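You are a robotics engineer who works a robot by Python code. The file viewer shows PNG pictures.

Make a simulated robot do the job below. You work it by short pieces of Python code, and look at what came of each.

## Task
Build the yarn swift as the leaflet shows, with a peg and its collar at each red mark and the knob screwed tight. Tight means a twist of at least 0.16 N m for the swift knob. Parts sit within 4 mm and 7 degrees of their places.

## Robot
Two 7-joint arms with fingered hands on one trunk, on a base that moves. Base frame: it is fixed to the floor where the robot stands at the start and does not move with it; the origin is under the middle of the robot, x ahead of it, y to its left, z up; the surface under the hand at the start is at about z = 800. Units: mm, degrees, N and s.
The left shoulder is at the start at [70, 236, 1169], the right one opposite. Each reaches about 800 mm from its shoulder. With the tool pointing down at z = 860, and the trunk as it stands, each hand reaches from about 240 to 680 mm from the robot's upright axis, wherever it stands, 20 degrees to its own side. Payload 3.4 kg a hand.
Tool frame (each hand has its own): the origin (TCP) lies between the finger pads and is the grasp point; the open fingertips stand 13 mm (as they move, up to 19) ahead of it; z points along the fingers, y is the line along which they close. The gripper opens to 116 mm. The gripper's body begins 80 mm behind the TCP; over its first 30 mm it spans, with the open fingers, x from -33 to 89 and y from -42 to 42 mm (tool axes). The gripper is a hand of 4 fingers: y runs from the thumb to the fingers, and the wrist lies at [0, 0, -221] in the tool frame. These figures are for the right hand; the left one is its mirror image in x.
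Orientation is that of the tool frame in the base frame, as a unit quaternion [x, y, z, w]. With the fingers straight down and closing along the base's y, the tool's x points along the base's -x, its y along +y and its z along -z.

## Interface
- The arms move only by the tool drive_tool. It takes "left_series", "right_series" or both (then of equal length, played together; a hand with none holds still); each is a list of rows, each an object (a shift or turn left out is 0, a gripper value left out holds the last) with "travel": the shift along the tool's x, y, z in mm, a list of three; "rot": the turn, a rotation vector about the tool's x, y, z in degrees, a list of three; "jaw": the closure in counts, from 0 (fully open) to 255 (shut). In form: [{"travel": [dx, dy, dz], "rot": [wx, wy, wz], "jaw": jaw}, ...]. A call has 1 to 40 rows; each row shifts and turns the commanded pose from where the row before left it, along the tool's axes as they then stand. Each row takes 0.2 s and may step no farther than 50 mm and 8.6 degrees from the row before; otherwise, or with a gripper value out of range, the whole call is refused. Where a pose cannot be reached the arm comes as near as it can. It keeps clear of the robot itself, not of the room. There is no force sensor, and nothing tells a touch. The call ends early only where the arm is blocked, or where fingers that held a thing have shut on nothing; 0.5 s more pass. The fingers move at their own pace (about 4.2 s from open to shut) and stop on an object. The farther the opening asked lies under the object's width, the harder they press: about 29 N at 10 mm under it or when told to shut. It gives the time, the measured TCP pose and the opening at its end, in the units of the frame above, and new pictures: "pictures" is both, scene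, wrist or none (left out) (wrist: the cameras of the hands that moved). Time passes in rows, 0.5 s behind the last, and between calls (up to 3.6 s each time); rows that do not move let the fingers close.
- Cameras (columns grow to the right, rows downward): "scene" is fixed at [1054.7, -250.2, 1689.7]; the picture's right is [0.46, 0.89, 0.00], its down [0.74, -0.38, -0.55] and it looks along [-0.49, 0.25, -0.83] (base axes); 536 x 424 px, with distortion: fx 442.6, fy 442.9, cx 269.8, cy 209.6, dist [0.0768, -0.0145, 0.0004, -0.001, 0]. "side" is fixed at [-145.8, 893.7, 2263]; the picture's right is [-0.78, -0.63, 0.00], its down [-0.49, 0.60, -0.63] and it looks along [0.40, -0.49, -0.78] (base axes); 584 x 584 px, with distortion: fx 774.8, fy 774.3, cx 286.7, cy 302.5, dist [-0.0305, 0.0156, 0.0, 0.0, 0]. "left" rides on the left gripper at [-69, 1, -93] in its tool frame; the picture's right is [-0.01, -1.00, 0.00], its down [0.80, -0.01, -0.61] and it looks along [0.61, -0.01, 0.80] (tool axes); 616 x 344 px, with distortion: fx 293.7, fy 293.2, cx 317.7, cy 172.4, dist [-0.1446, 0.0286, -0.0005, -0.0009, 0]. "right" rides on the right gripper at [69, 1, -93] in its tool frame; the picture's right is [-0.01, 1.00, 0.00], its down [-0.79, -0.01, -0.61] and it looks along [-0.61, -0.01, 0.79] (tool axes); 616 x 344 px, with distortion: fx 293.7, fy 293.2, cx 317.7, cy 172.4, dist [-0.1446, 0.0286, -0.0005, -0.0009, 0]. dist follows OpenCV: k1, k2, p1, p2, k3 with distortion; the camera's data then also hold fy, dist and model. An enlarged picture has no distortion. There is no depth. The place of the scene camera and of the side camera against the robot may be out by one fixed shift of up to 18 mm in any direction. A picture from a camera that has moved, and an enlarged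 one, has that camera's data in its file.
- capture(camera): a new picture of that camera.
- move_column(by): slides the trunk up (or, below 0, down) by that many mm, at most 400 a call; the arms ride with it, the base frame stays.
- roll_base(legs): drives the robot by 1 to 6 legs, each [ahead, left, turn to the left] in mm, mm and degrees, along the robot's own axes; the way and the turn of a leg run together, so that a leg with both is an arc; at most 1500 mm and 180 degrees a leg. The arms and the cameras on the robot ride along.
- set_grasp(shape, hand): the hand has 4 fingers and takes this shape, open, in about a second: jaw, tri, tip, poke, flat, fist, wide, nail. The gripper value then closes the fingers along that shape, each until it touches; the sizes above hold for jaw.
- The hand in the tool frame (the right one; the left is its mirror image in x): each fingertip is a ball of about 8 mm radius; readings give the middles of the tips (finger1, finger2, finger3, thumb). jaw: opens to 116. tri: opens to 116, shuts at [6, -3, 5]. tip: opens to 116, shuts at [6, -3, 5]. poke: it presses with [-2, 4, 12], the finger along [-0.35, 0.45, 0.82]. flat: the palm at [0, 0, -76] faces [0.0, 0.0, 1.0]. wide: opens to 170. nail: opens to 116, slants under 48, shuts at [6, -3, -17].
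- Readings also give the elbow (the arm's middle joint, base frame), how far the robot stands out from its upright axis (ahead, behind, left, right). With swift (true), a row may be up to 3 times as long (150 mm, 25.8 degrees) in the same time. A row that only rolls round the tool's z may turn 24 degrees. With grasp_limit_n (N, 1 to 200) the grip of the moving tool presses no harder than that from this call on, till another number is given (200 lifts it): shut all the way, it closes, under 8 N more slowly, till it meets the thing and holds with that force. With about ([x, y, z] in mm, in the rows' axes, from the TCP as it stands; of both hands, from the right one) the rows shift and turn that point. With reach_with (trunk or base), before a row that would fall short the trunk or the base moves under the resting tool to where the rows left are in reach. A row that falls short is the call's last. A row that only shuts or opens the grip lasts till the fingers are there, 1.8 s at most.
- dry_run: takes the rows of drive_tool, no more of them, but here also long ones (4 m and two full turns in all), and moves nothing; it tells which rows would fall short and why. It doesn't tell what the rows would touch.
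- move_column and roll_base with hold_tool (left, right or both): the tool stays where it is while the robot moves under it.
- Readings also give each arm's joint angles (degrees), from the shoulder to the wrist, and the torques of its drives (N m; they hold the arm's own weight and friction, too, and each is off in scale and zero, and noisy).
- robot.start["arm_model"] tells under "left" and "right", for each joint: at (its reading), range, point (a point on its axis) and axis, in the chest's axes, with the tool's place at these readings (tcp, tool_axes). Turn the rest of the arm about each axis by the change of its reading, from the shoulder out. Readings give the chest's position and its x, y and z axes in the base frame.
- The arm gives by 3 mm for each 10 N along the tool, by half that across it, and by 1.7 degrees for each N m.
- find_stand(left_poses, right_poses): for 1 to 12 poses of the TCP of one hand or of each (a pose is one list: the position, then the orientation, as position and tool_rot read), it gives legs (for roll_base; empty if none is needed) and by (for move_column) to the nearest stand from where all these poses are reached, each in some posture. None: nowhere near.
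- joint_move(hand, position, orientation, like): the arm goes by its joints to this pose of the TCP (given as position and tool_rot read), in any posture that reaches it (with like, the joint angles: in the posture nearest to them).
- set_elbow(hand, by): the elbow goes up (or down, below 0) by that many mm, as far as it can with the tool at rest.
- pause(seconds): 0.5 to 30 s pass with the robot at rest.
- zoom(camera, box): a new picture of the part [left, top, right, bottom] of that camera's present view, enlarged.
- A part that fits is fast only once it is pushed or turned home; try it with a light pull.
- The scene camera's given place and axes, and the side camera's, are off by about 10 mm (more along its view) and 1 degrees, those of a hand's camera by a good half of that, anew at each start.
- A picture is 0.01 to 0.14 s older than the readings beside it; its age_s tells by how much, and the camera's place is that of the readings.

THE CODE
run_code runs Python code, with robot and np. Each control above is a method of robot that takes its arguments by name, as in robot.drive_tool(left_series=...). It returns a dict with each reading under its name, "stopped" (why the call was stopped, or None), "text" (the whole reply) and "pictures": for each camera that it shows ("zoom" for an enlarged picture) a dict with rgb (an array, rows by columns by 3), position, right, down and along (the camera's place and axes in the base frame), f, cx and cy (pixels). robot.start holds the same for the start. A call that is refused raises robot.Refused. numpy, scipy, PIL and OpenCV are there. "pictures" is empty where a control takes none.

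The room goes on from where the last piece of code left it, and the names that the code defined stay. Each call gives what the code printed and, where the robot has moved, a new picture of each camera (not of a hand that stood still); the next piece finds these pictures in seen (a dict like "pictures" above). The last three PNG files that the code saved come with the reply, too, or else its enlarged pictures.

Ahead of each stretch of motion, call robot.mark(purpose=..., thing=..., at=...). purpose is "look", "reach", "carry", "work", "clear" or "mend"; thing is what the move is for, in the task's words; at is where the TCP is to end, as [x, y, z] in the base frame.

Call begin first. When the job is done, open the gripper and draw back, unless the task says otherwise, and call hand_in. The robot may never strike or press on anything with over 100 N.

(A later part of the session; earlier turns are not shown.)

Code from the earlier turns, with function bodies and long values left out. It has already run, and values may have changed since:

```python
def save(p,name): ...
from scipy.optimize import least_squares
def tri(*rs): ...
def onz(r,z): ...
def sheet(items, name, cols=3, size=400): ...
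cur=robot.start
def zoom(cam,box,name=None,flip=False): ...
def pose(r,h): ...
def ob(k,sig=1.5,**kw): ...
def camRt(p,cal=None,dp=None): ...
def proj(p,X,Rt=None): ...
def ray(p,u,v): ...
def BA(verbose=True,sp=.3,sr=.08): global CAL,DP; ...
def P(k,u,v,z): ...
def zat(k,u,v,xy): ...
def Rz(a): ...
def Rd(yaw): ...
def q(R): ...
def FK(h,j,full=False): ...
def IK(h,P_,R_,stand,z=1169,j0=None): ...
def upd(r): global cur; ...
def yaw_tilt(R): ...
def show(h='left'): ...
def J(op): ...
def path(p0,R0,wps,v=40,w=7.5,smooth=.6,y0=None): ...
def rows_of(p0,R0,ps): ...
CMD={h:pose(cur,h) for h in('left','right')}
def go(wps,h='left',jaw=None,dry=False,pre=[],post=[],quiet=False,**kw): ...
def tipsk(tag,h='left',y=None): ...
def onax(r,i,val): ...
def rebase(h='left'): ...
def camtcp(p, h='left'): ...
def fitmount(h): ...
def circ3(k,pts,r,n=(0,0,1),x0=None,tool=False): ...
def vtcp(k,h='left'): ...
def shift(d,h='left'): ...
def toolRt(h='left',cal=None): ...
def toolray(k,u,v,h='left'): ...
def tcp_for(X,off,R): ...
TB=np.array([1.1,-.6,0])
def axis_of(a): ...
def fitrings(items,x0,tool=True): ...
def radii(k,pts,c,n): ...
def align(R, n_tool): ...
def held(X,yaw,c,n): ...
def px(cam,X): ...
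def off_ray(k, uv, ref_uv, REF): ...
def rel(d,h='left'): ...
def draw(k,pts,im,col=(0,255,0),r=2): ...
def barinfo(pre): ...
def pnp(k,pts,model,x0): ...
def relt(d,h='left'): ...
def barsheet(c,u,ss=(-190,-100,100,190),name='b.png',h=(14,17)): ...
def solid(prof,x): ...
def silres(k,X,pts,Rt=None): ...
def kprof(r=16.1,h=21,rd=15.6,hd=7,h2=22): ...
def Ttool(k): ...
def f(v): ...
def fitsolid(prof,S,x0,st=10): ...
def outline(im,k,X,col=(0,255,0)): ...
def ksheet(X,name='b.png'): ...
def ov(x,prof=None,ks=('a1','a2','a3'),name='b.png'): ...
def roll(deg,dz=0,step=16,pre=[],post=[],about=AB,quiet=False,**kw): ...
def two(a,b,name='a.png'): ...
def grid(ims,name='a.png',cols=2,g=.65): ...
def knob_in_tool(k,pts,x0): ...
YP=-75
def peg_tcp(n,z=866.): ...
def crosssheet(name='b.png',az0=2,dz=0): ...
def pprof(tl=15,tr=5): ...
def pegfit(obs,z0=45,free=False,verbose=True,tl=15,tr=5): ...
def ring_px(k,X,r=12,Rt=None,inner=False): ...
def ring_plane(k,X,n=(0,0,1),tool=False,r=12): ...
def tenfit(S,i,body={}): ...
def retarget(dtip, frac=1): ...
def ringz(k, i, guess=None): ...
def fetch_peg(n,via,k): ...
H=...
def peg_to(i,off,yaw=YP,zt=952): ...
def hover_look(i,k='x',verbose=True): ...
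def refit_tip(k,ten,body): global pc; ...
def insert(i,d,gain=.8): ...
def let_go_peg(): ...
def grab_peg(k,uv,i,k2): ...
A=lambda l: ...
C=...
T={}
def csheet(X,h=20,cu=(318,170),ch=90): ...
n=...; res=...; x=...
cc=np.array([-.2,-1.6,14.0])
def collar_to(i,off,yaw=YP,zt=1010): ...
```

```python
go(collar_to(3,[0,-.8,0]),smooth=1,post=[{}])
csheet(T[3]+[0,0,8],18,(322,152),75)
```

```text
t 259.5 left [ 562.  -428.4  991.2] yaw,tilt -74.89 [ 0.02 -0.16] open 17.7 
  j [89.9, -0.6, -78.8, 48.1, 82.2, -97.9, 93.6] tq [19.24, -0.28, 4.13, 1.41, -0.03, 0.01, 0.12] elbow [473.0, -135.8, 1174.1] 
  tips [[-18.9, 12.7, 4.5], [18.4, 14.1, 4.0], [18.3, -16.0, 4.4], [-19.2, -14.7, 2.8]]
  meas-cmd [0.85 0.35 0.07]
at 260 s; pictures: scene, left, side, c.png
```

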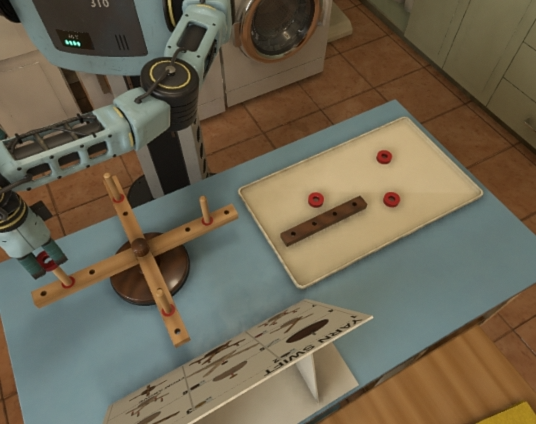

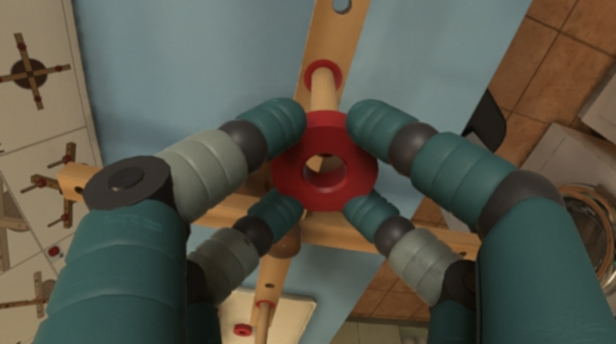

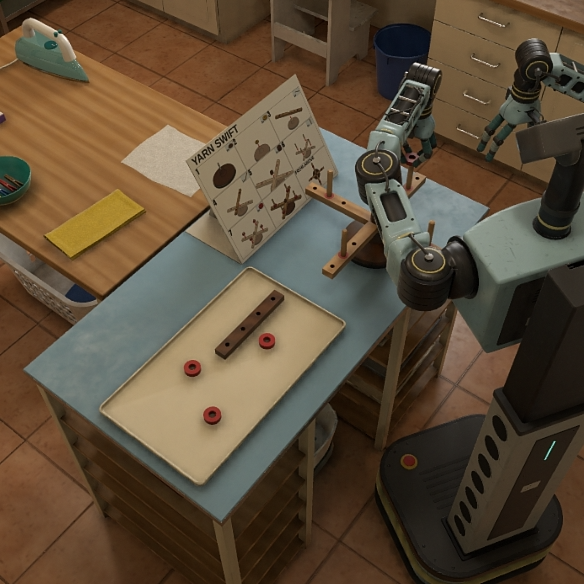

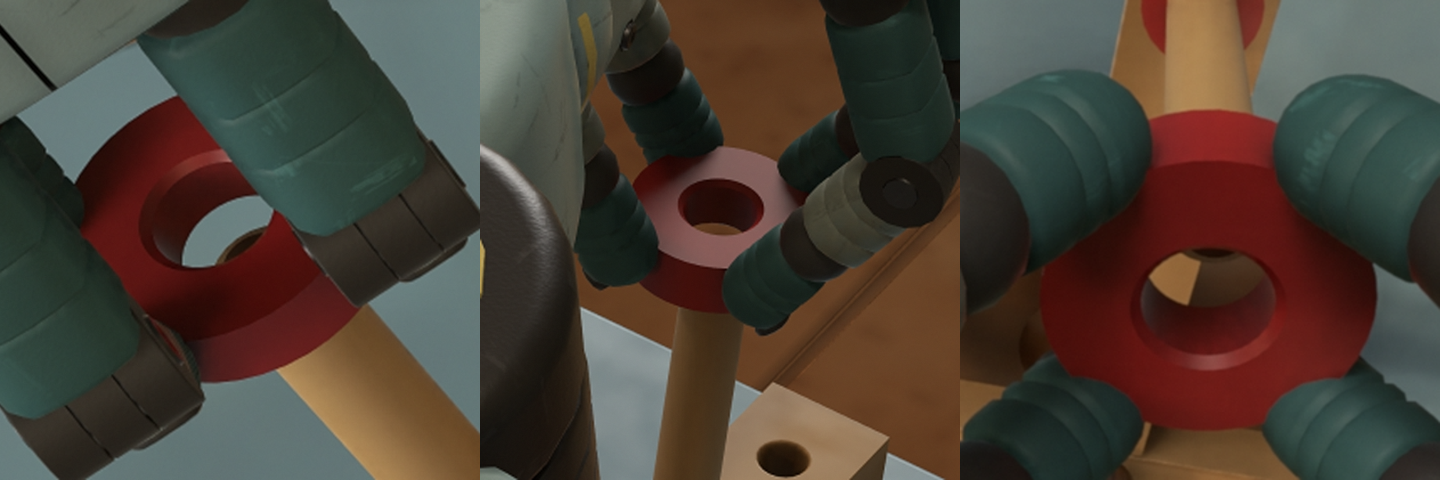

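```python
x,n,res=fitrings([('a1',[(139,225),(150,190),(185,160),(222,149),(150,255)],8.84,0),('a1',[(78,185),(120,132),(175,96),(220,336),(280,310),(318,278)],19,0),('a2',[(678,207),(721,178),(764,208),(721,236)],8.84,0),('a2',[(724,146),(775,160),(640,180),(665,256),(720,268)],19,0)],[*(T[3]+[0,0,18]),0,0],tool=False)
print(x,n,res); cb=x[:3]-12*n; print('peg top - collar bottom',T[3]-cb)
x,n,res=fitrings([('a3',[(1212,160),(1042,295),(1376,297),(1208,430),(1150,421),(1265,422),(1053,350),(1365,345),(1160,168),(1268,170)],19,0),('a3',[(1130,305),(1288,305),(1209,370)],8.84,0)],[0,0,3,0,0])
print(x[:3]-TB,n,res)
P_,R=pose(cur,'left'); print('by reading',T[3]-(P_+R@(x[:3]-TB+12*n)))
```

```text
[ 560.98 -429.73  988.51   -1.02    0.88] [0.02 0.02 1.  ] [ 0.11  0.23  0.15  0.17  0.1  -0.57 -0.38  0.03 -0.03  0.03 -0.07  0.04  0.27 -0.08 -0.02  0.14 -0.04 -0.7   0.42 -0.36]
peg top - collar bottom [-1.14 -0.22 -5.39]
[ 0.45 -1.14  2.54] [-0.   -0.02  1.  ] [ 0.16 -0.14 -0.14  0.   -0.15  0.02  0.16  0.01 -0.04 -0.06  0.09  0.16  0.12]
by reading [-1.01 -1.81 -5.52]
at 260 s; pictures: none, as the robot has not moved
```

```python
go([rel([-.9,-.4,-3]),rel([-.9,-.4,-19])],v=4)
csheet(T[3]+[0,0,-4],18,(322,152),75)
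```

```text
t 261.4 left [ 560.6 -429.2  971.9] yaw,tilt -74.89 [ 0.02 -0.16] open 17.7 
  j [87.8, 0.0, -79.4, 49.4, 81.2, -96.4, 94.2] tq [19.36, -0.27, 4.22, 1.72, -0.04, -0.03, 0.13] elbow [471.3, -132.9, 1166.7] 
  tips [[-18.9, 12.7, 4.5], [18.4, 14.1, 4.0], [18.3, -16.0, 4.4], [-19.2, -14.7, 2.8]]
  meas-cmd [ 0.35 -0.05 -0.23]
at 261 s; pictures: scene, left, side, c.png
```

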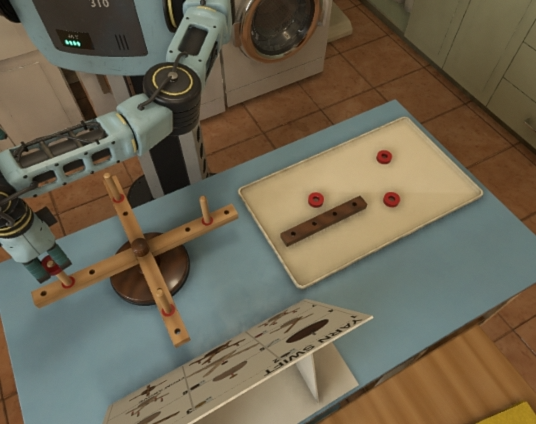

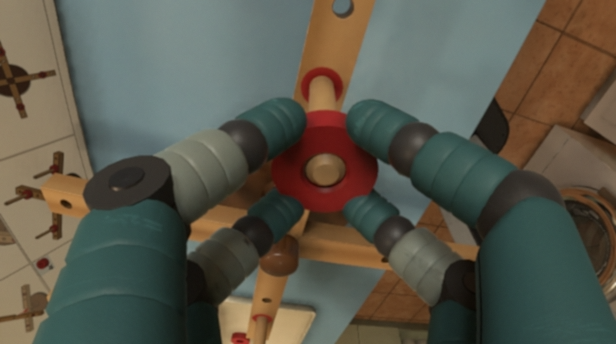

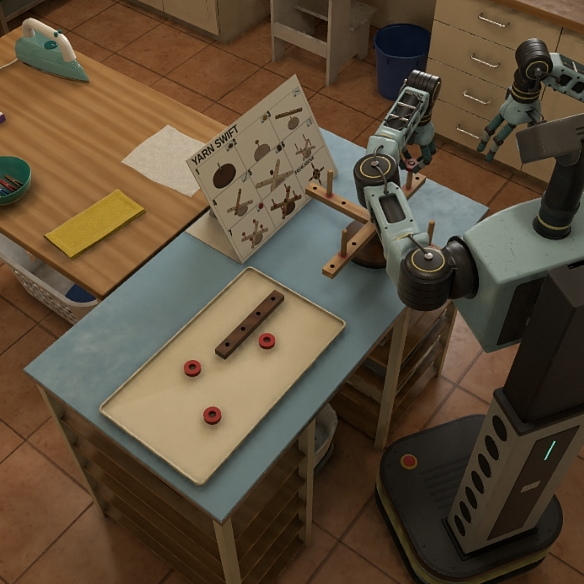

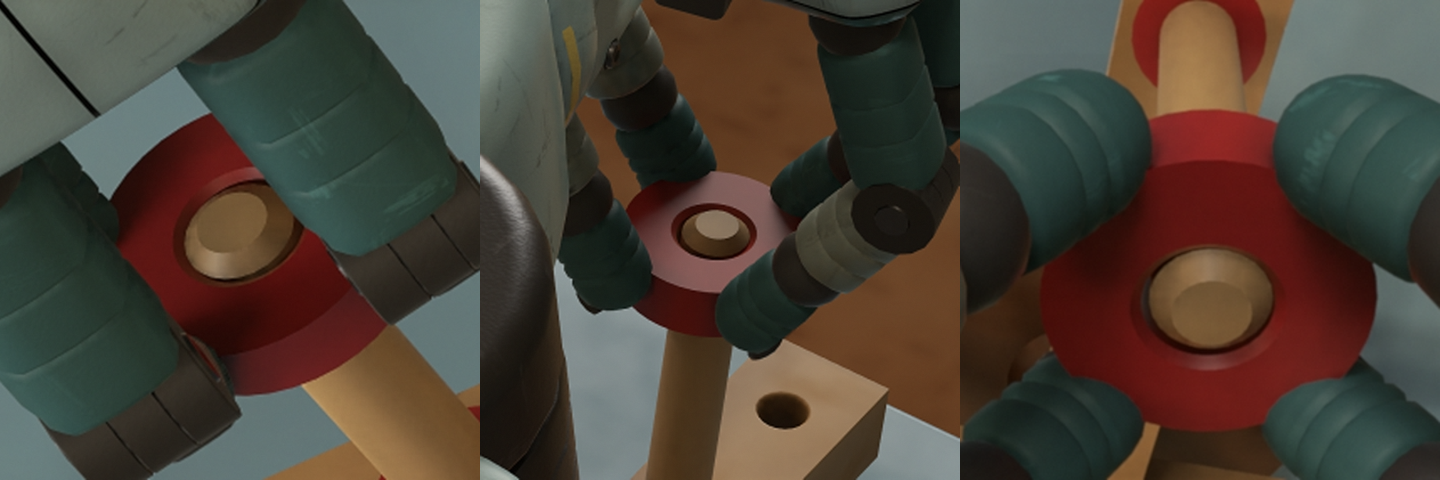

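```python
go([rel([-.5,0,-60])+(15,),rel([-.5,0,-69.5])+(5,)])
csheet(H[3]+[0,0,10],18,(322,172),110)
```

```text
t 263.7 left [ 560.5 -429.5  902.5] yaw,tilt -74.89 [ 0.02 -0.16] open 17.7 
  j [82.1, -0.5, -84.0, 47.7, 79.9, -88.8, 93.4] tq [18.76, -0.89, 4.47, 1.37, 0.01, 0.06, 0.21] elbow [465.8, -135.4, 1134.8] 
  tips [[-18.9, 12.7, 4.5], [18.4, 14.1, 4.0], [18.3, -16.0, 4.4], [-19.2, -14.7, 2.8]]
  meas-cmd [ 0.75 -0.35 -0.13]
at 264 s; pictures: scene, left, side, c.png
```

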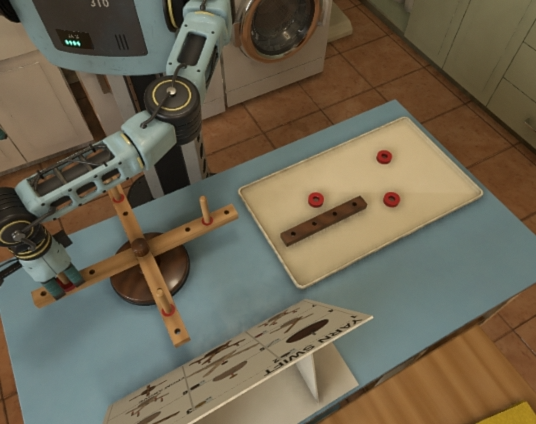

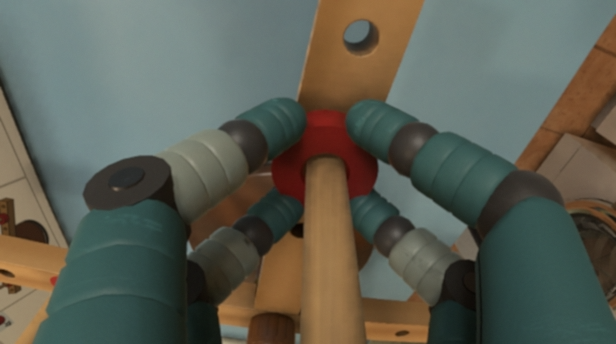

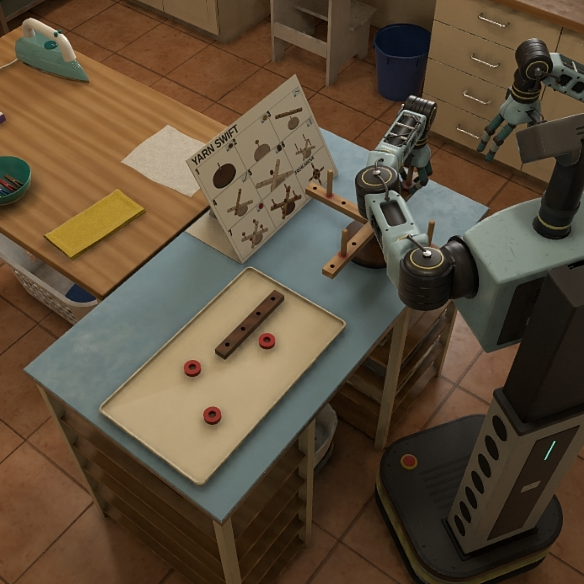

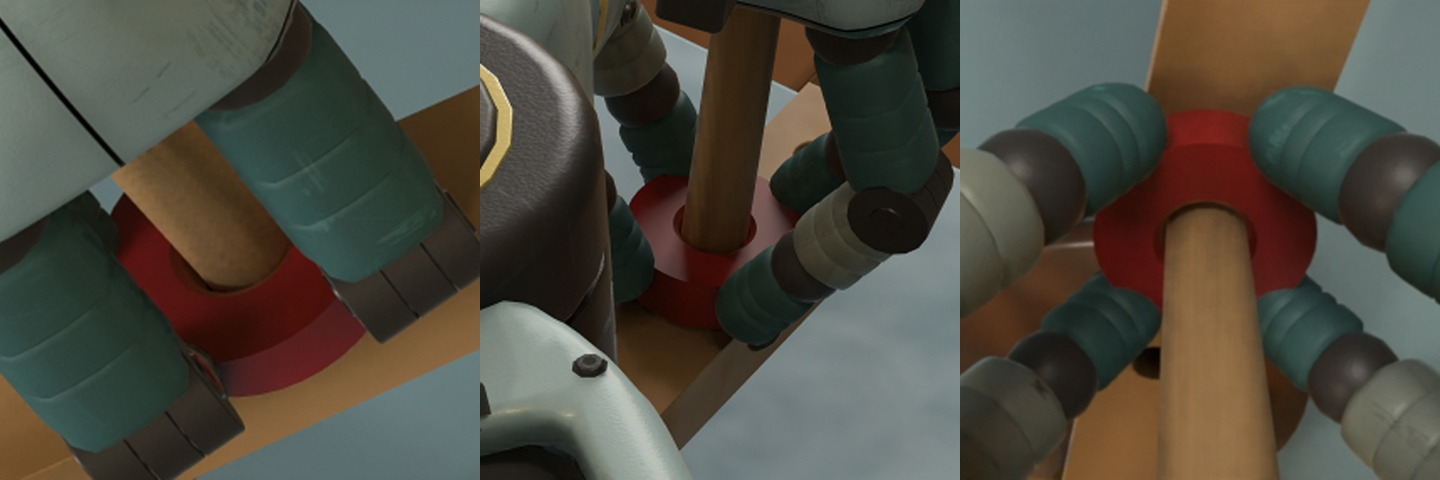

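```python
def next_collar(j,yaw=YP,op=34,off=(-.8,-1,0)):
    p=CMD['left'][0].copy(); y0=CMD['left'][1]
    robot.mark(purpose='clear',thing='collar',at=[*p[:2],1000])
    go([],post=[{'jaw':J(op)}],quiet=True)
    go([rel([0,0,14])+(12,),([*p[:2],998],y0,32)],quiet=True)
    q=C[j]-off; u=(q-p)[:2]; L=np.linalg.norm(u); u/=L; s1=max(45,(-50-p[1])/u[1])
    robot.mark(purpose='reach',thing='collar',at=[*C[j][:2],819])
    go([([*(p[:2]+u*30),1010],y0),([*(p[:2]+u*s1),1008],y0),([*(q[:2]-u*25),885],yaw),([*q[:2],860],yaw,25),([*q[:2],838],yaw,12)],smooth=1,post=[{}])
    csheet(C[j]+[0,0,8],24,(318,150),90)
next_collar(4,-85)
crosssheet('b.png',2,10)
```

```text
t 271.5 left [563.4 128.2 836.3] yaw,tilt -84.73 [-0.32 -0.18] open 34.7 
  j [64.4, 109.1, -90.9, 118.9, 84.9, -63.6, 46.5] tq [3.36, 2.42, 5.27, 1.18, -0.04, -0.05, 0.19] elbow [338.0, 292.4, 1194.7] 
  tips [[-18.7, 25.6, 4.8], [18.9, 26.3, 4.3], [19.6, -24.9, 4.4], [-18.7, -24.3, 4.8]]
  meas-cmd [-1.15  0.   -1.7 ]
at 272 s; pictures: scene, left, side, c.png, b.png
```

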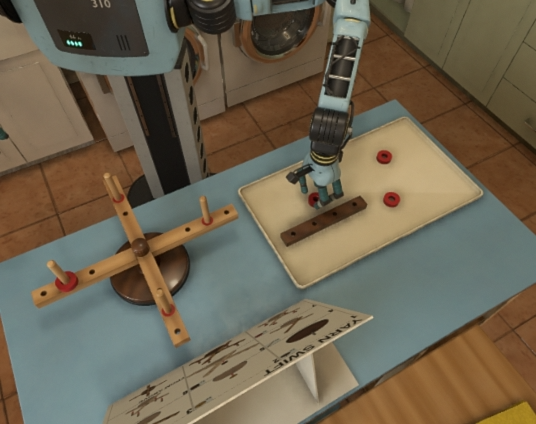

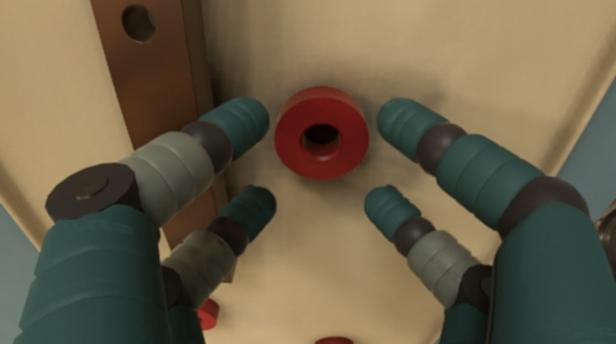

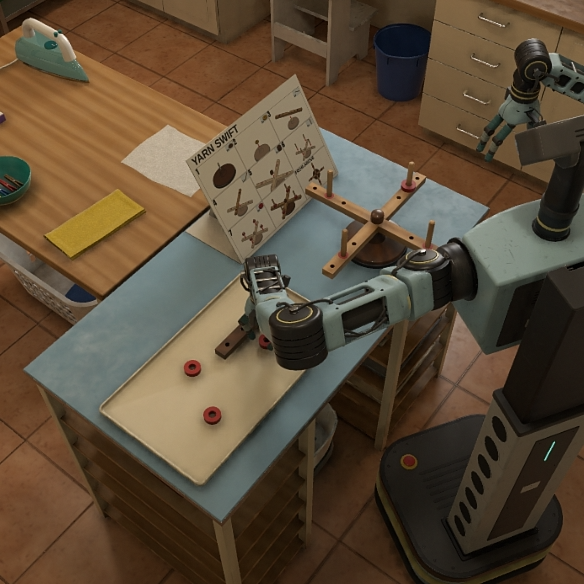

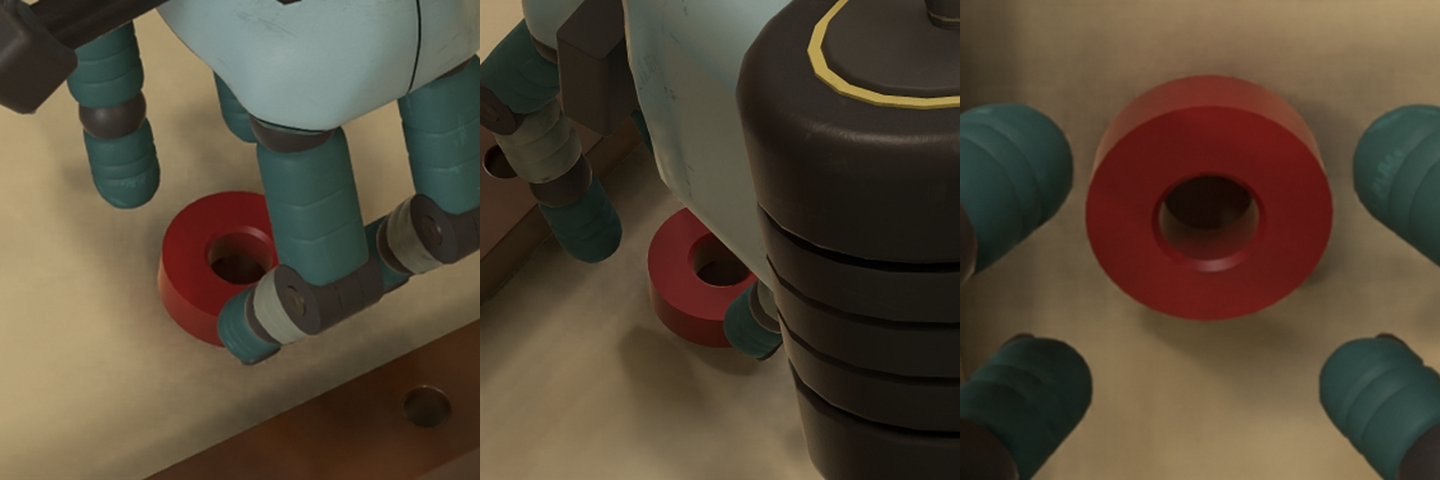

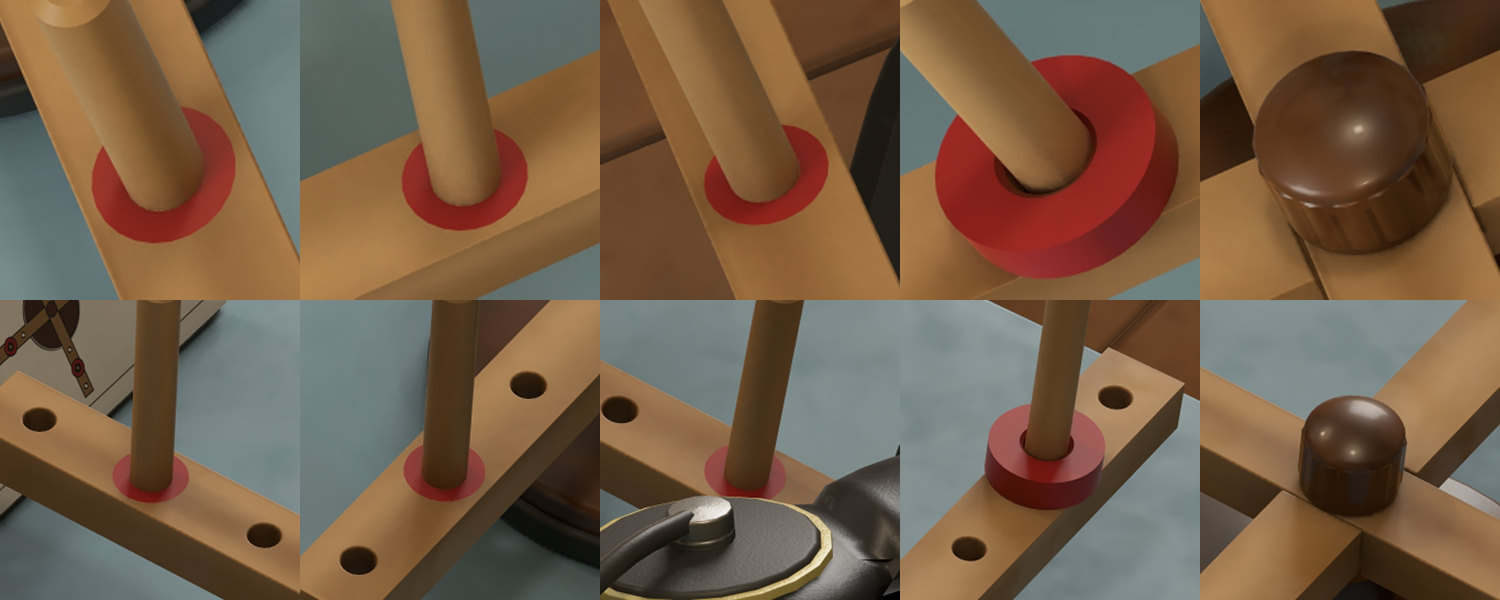

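```python
print('collar top',tri(ray('e3',1045,153),ray('f3',1046.5,443)))
x,n,res=fitrings([('a3',[(1209,106),(1086,212),(1333,212),(1209,320),(1125,133),(1293,133),(1120,288),(1299,288)],19,0),('a3',[(1152,219),(1267,219),(1209,271)],8.84,0)],[0,0,21,0,0])
P_,R=pose(cur,'left'); print(x[:3]-TB,n,res,R@(x[:3]-TB)); print('by reading',C[4]-P_)
crosssheet('b.png',2,85)
```

```text
collar top (array([ 560.2 , -431.06,  898.66]), [np.float64(0.2), np.float64(0.2)])
[-1.97 -0.26 20.01] [ 0.   -0.02  1.  ] [-0.08 -0.09 -0.09 -0.1   0.13  0.05  0.1   0.06 -0.03  0.04  0.03] [ -0.02  -2.1  -20.  ]
by reading [  0.35  -1.   -19.8 ]
at 272 s; pictures: b.png
```

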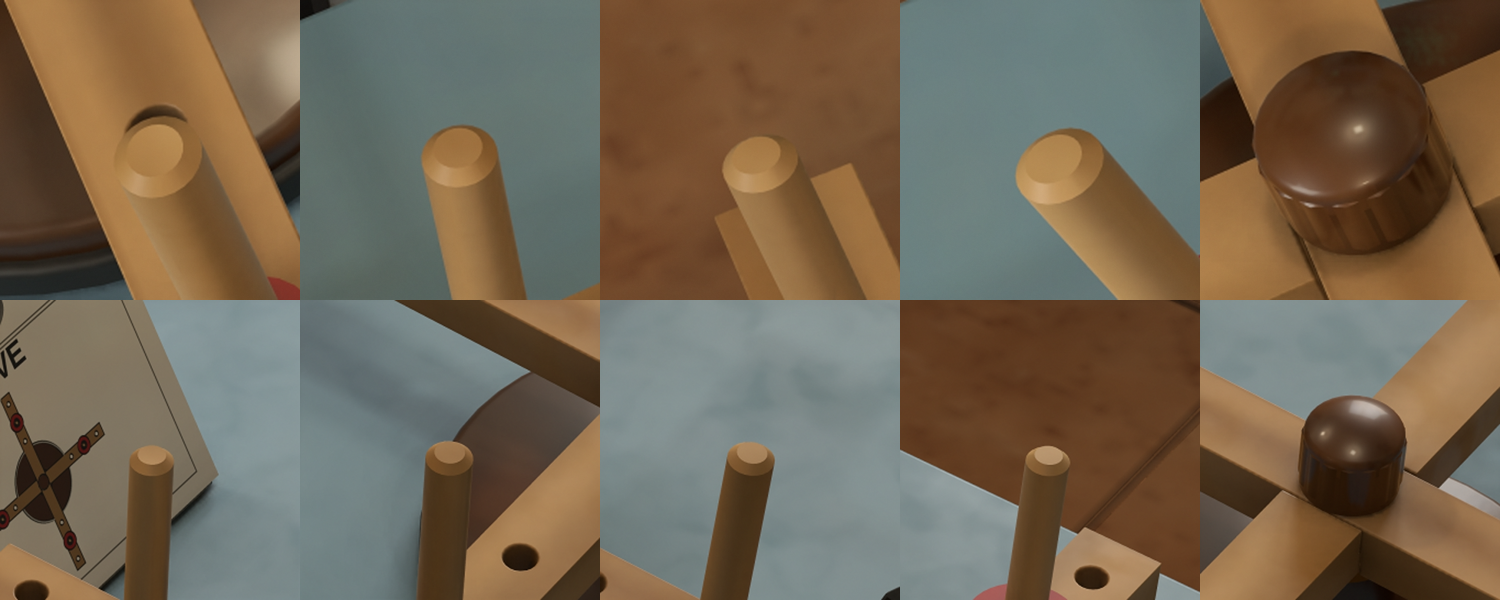

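```python
def take_collar(j,i,d):
    go([rel(np.array(d)*[1,1,.4]),rel(d)],v=6,post=[{}],quiet=True)
    go([],post=[{'jaw':255},{}],grasp_limit_n=12)
    robot.mark(purpose='carry',thing='collar',at=[*T[i][:2],903])
    go([rel([0,0,32])],v=8)
    csheet(C[j]+[0,0,32])
take_collar(4,0,[.3,-1,-17.7])
```

```text
t 274.5 left [564.4 126.9 821.2] yaw,tilt -84.73 [-0.32 -0.18] open 16.2 
  j [63.1, 107.1, -92.5, 117.7, 83.5, -61.0, 47.7] tq [3.62, 2.95, 4.89, 1.15, -0.04, -0.03, 0.16] elbow [348.4, 286.2, 1190.1] 
  tips [[-18.6, 15.1, 4.3], [19.0, 15.2, 3.2], [19.0, -15.1, 3.9], [-18.6, -12.5, 4.2]]
  meas-cmd [-0.45 -0.3   0.9 ]
t 276.3 left [564.7 126.6 851.9] yaw,tilt -84.73 [-0.32 -0.18] open 16.3 
  j [64.5, 110.0, -88.3, 120.0, 86.3, -66.0, 46.5] tq [3.83, 2.69, 4.93, 0.78, 0.01, -0.02, 0.16] elbow [335.9, 289.7, 1194.9] 
  tips [[-18.7, 13.8, 4.2], [18.6, 16.2, 4.2], [18.8, -13.1, 2.7], [-18.6, -13.0, 3.1]]
  meas-cmd [-0.15 -0.6  -0.4 ]
at 276 s; pictures: scene, left, side, c.png
```

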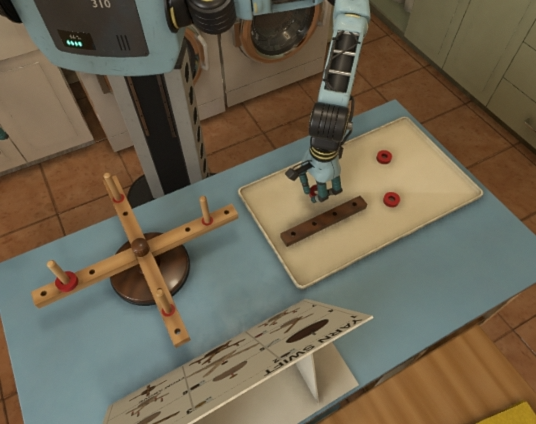

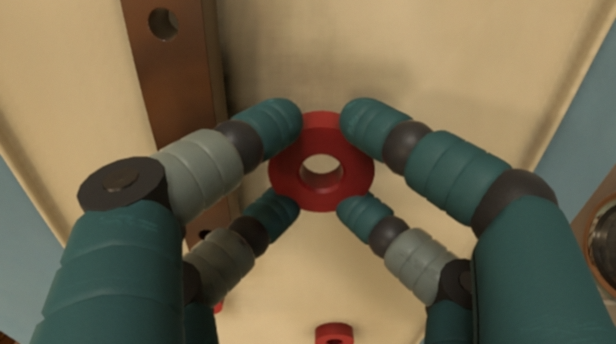

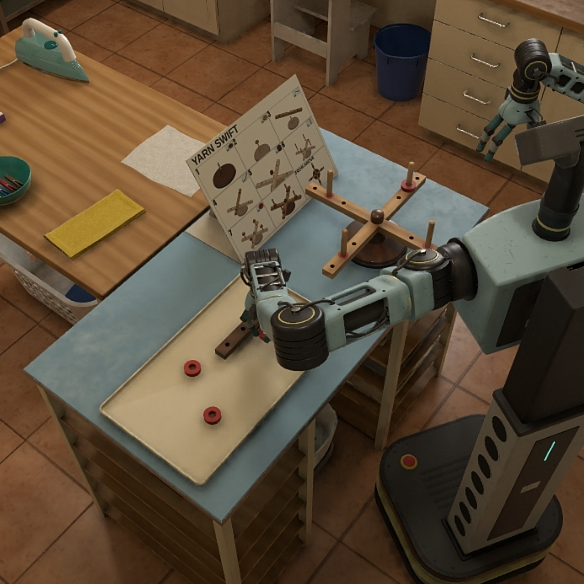

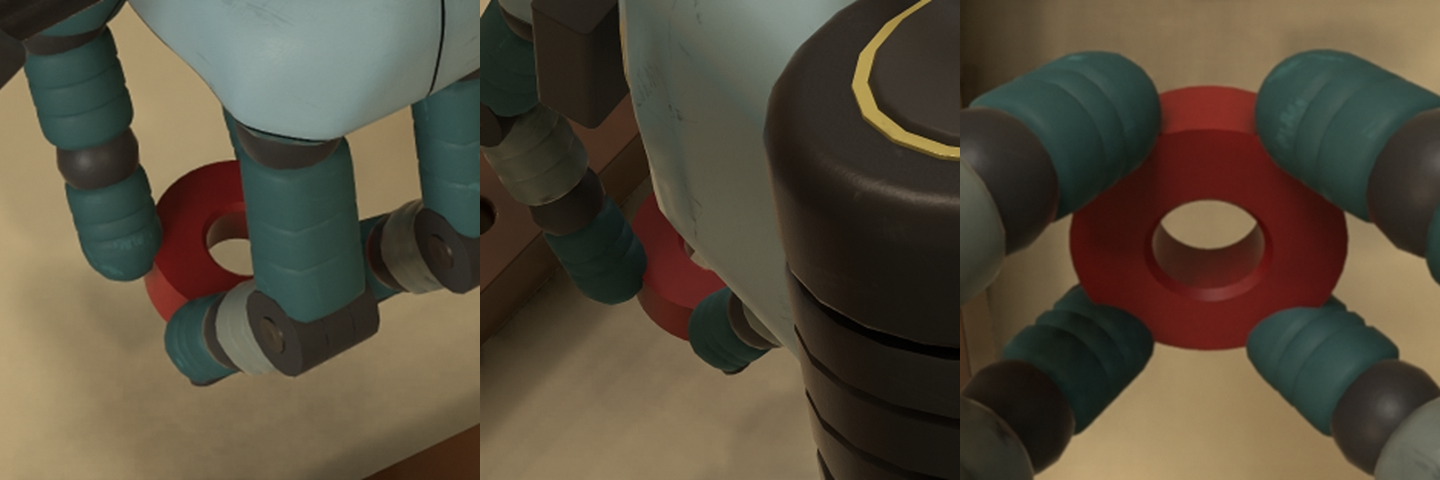

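```python
x,n,res=fitrings([('a3',[(1208,129),(1070,241),(1347,240),(1208,350),(1167,344),(1245,345),(1080,285),(1337,285)],19,0),('a3',[(1143,247),(1274,247),(1208,301)],8.84,0)],[0,0,3,0,0])
print(x[:3]-TB,n,res); cc=x[:3]-TB+[0,0,12]
go(collar_to(0,[.4,-.5,-.5]),smooth=1,post=[{}])
csheet(T[0]+[0,0,8],18,(322,152),75)
```

```text
[0.53 0.19 2.16] [-0.02 -0.02  1.  ] [ 0.1  -0.17 -0.2   0.09 -0.14 -0.15  0.14  0.14  0.1   0.12  0.18]
t 281.1 left [ 698.9 -279.5  991.4] yaw,tilt -74.73 [-0.23 -0.11] open 16.8 
  j [87.5, 23.5, -74.9, 54.0, 79.6, -99.6, 75.1] tq [18.98, 0.02, 4.37, 2.29, -0.05, 0.02, 0.19] elbow [519.3, -31.6, 1165.7] 
  tips [[-18.7, 13.8, 4.2], [18.6, 15.7, 2.9], [18.9, -14.9, 3.5], [-19.5, -13.6, 4.2]]
  meas-cmd [-0.03  0.01 -0.48]
at 281 s; pictures: scene, left, side, c.png
```

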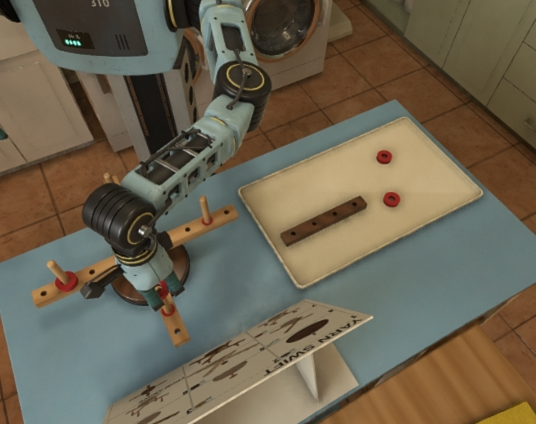

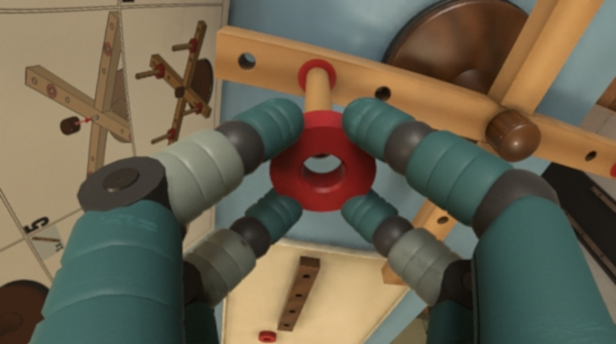

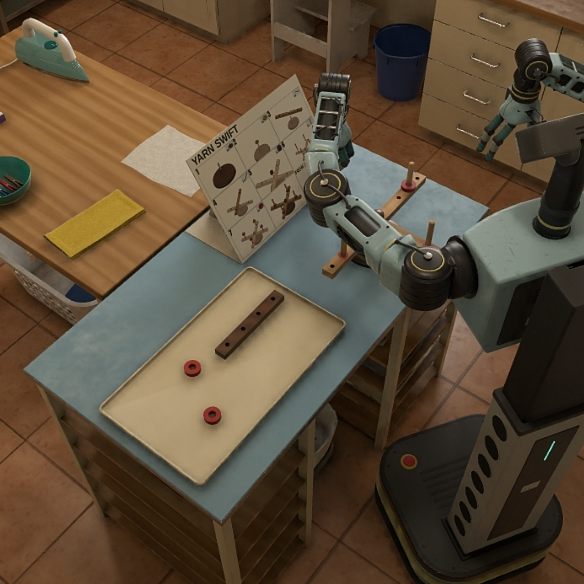

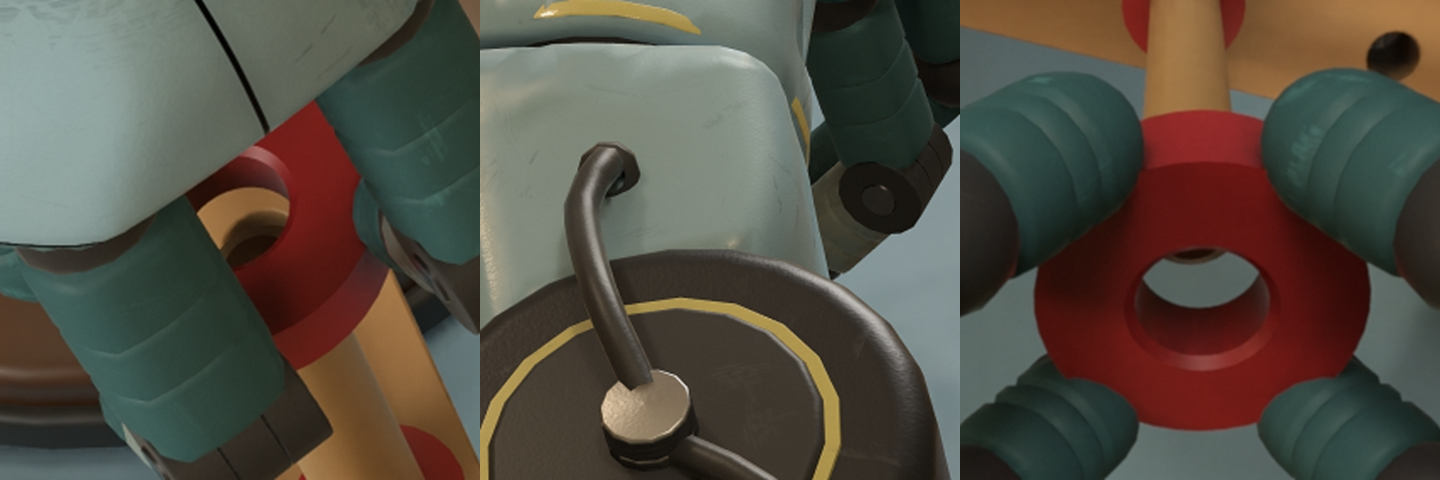

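```python
def ringxy(items,z,x0):
    Q=[(P(k,*uv,z)[:2],r) for k,pts,r in items for uv in pts]
    s=least_squares(lambda v:[np.linalg.norm(q-v)-r for q,r in Q],x0[:2]); return s.x,s.fun.round(2)
xy,res=ringxy([('a1',[(254,146),(282,162),(293,195),(285,232),(262,260)],8.84),('a1',[(316,102),(340,135),(356,175),(352,262),(325,298),(272,337)],19)],988.9,T[0]); print(T[0][:2]-xy,res)
x,n,res=fitrings([('a3',[(1203,162),(1034,297),(1371,297),(1202,431),(1145,422),(1255,424),(1045,350),(1360,347)],19,0),('a3',[(1123,306),(1282,305),(1202,371)],8.84,0)],[0,0,3,0,0])
print(x[:3]-TB,n,res)
P_,R=pose(cur,'left'); print('by reading',T[0]-(P_+R@(x[:3]-TB+[0,0,12])))
```

```text
[0.58 1.45] [ 0.92  1.21  0.74  0.45  0.28 -0.5  -1.27 -1.33  0.07 -0.04  0.  ]
[ 0.01 -0.38  1.73] [-0.02 -0.02  1.  ] [ 0.06 -0.14 -0.15  0.04 -0.17 -0.    0.16  0.04  0.08  0.14  0.11]
by reading [ 0.81  0.19 -6.44]
at 281 s; pictures: none, as the robot has not moved
```

```python
go([rel([.7,.2,-3]),rel([.7,.2,-20])],v=4)
csheet(T[0]+[0,0,-4],18,(322,152),75)
```

```text
t 283.2 left [ 699.7 -279.8  971.8] yaw,tilt -74.73 [-0.23 -0.11] open 16.8 
  j [85.5, 23.7, -75.0, 54.5, 78.8, -97.8, 75.1] tq [19.5, -0.21, 4.48, 2.0, 0.01, 0.02, 0.16] elbow [519.8, -31.1, 1159.7] 
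  tips [[-18.7, 13.8, 4.2], [18.6, 15.7, 2.9], [18.9, -14.9, 3.5], [-19.5, -13.6, 4.2]]
  meas-cmd [ 0.07 -0.49 -0.08]
at 283 s; pictures: scene, left, side, c.png
```

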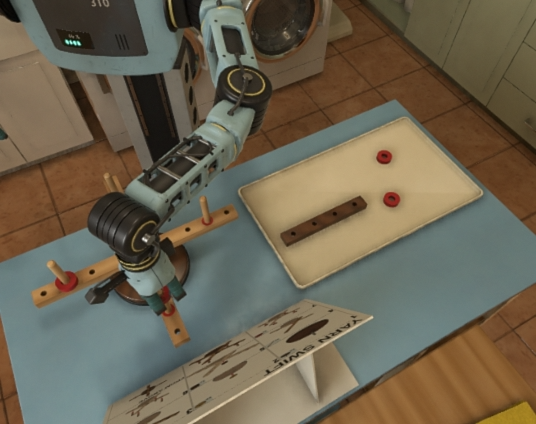

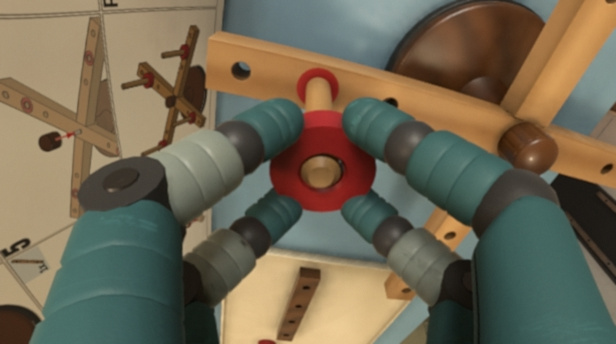

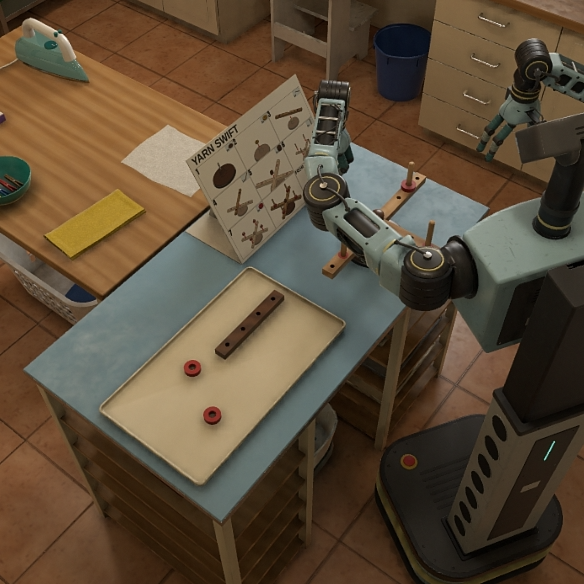

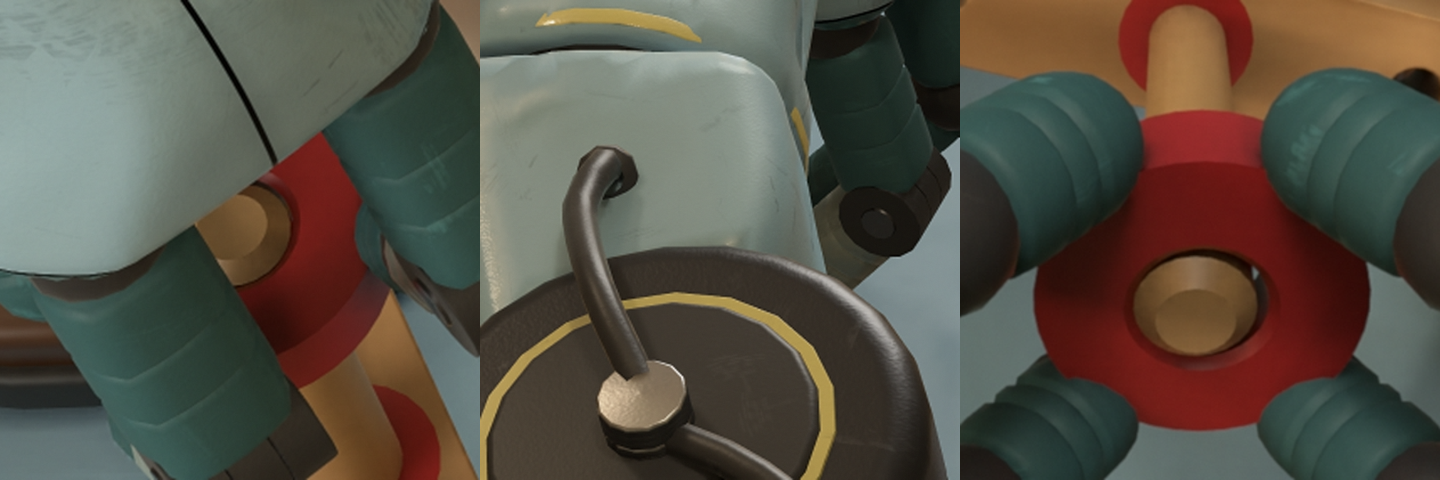

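```python
go([rel([.6,.3,-15])+(12,),rel([.8,.3,-60])+(15,),rel([.8,.3,-69.5])+(5,)])
csheet(H[0]+[0,0,10],18,(322,172),110)
```

```text
t 285.5 left [ 699.1 -278.   902.2] yaw,tilt -74.73 [-0.23 -0.11] open 16.8 
  j [79.8, 23.7, -78.4, 53.3, 78.0, -90.0, 74.4] tq [19.4, 0.12, 4.65, 1.8, -0.03, -0.01, 0.14] elbow [518.0, -31.0, 1132.6] 
  tips [[-18.7, 13.8, 4.2], [18.6, 15.7, 2.9], [18.9, -14.9, 3.5], [-19.5, -13.6, 4.2]]
  meas-cmd [-1.33  1.01 -0.18]
at 286 s; pictures: scene, left, side, c.png
```

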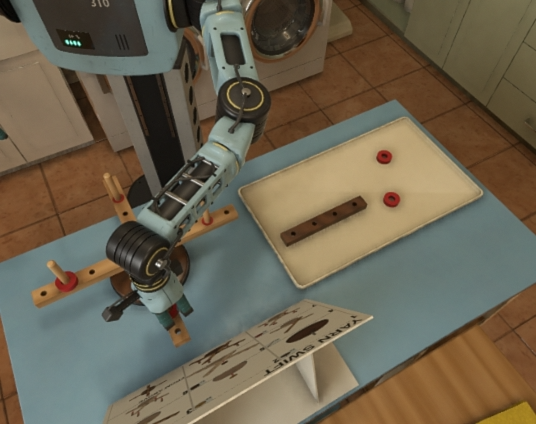

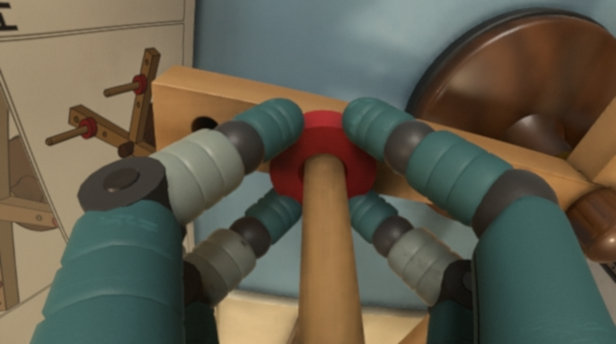

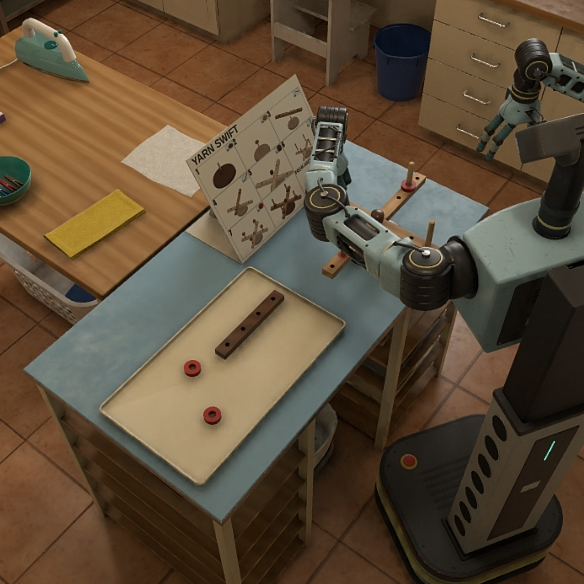

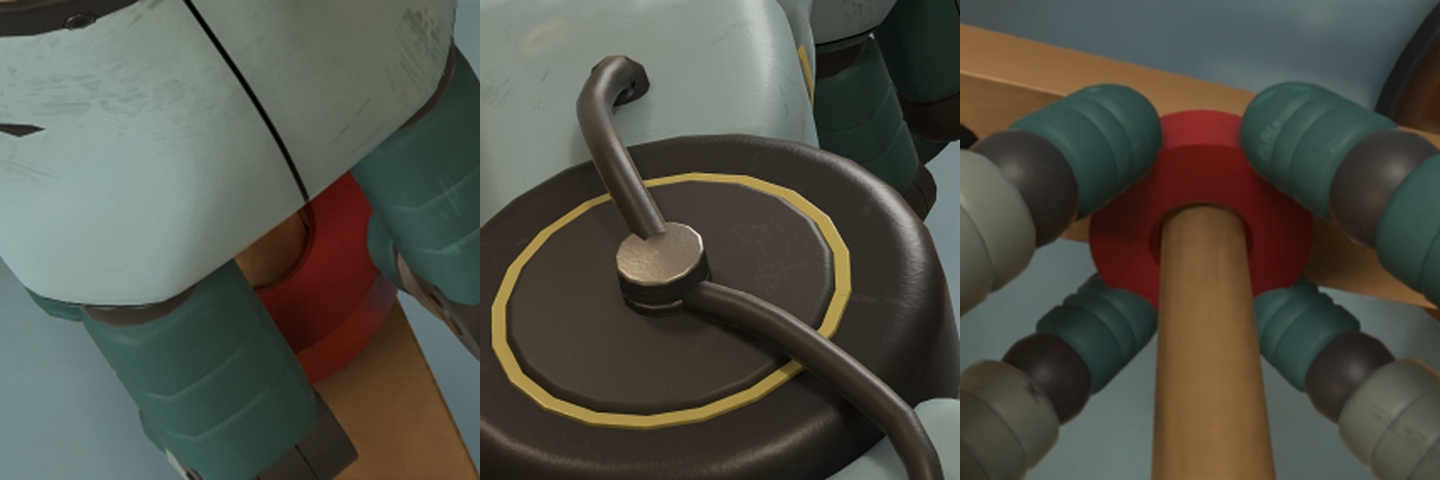

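```python
next_collar(2,YP,34,(-.8,-.5,0))
crosssheet('b.png',2,85)
```

```text
t 293.4 left [642.9 289.2 839.1] yaw,tilt -74.73 [-0.23 -0.11] open 36.0 
  j [67.1, 103.1, -93.9, 79.0, 101.1, -65.2, 19.0] tq [4.02, 3.82, 5.12, -0.74, 0.06, 0.05, 0.16] elbow [358.6, 280.8, 1182.8] 
  tips [[-19.2, 24.5, 3.7], [18.5, 24.8, 4.6], [18.7, -24.9, 4.1], [-18.2, -26.2, 4.6]]
  meas-cmd [-2.45 -1.5   1.1 ]
at 293 s; pictures: scene, left, side, c.png, b.png
```

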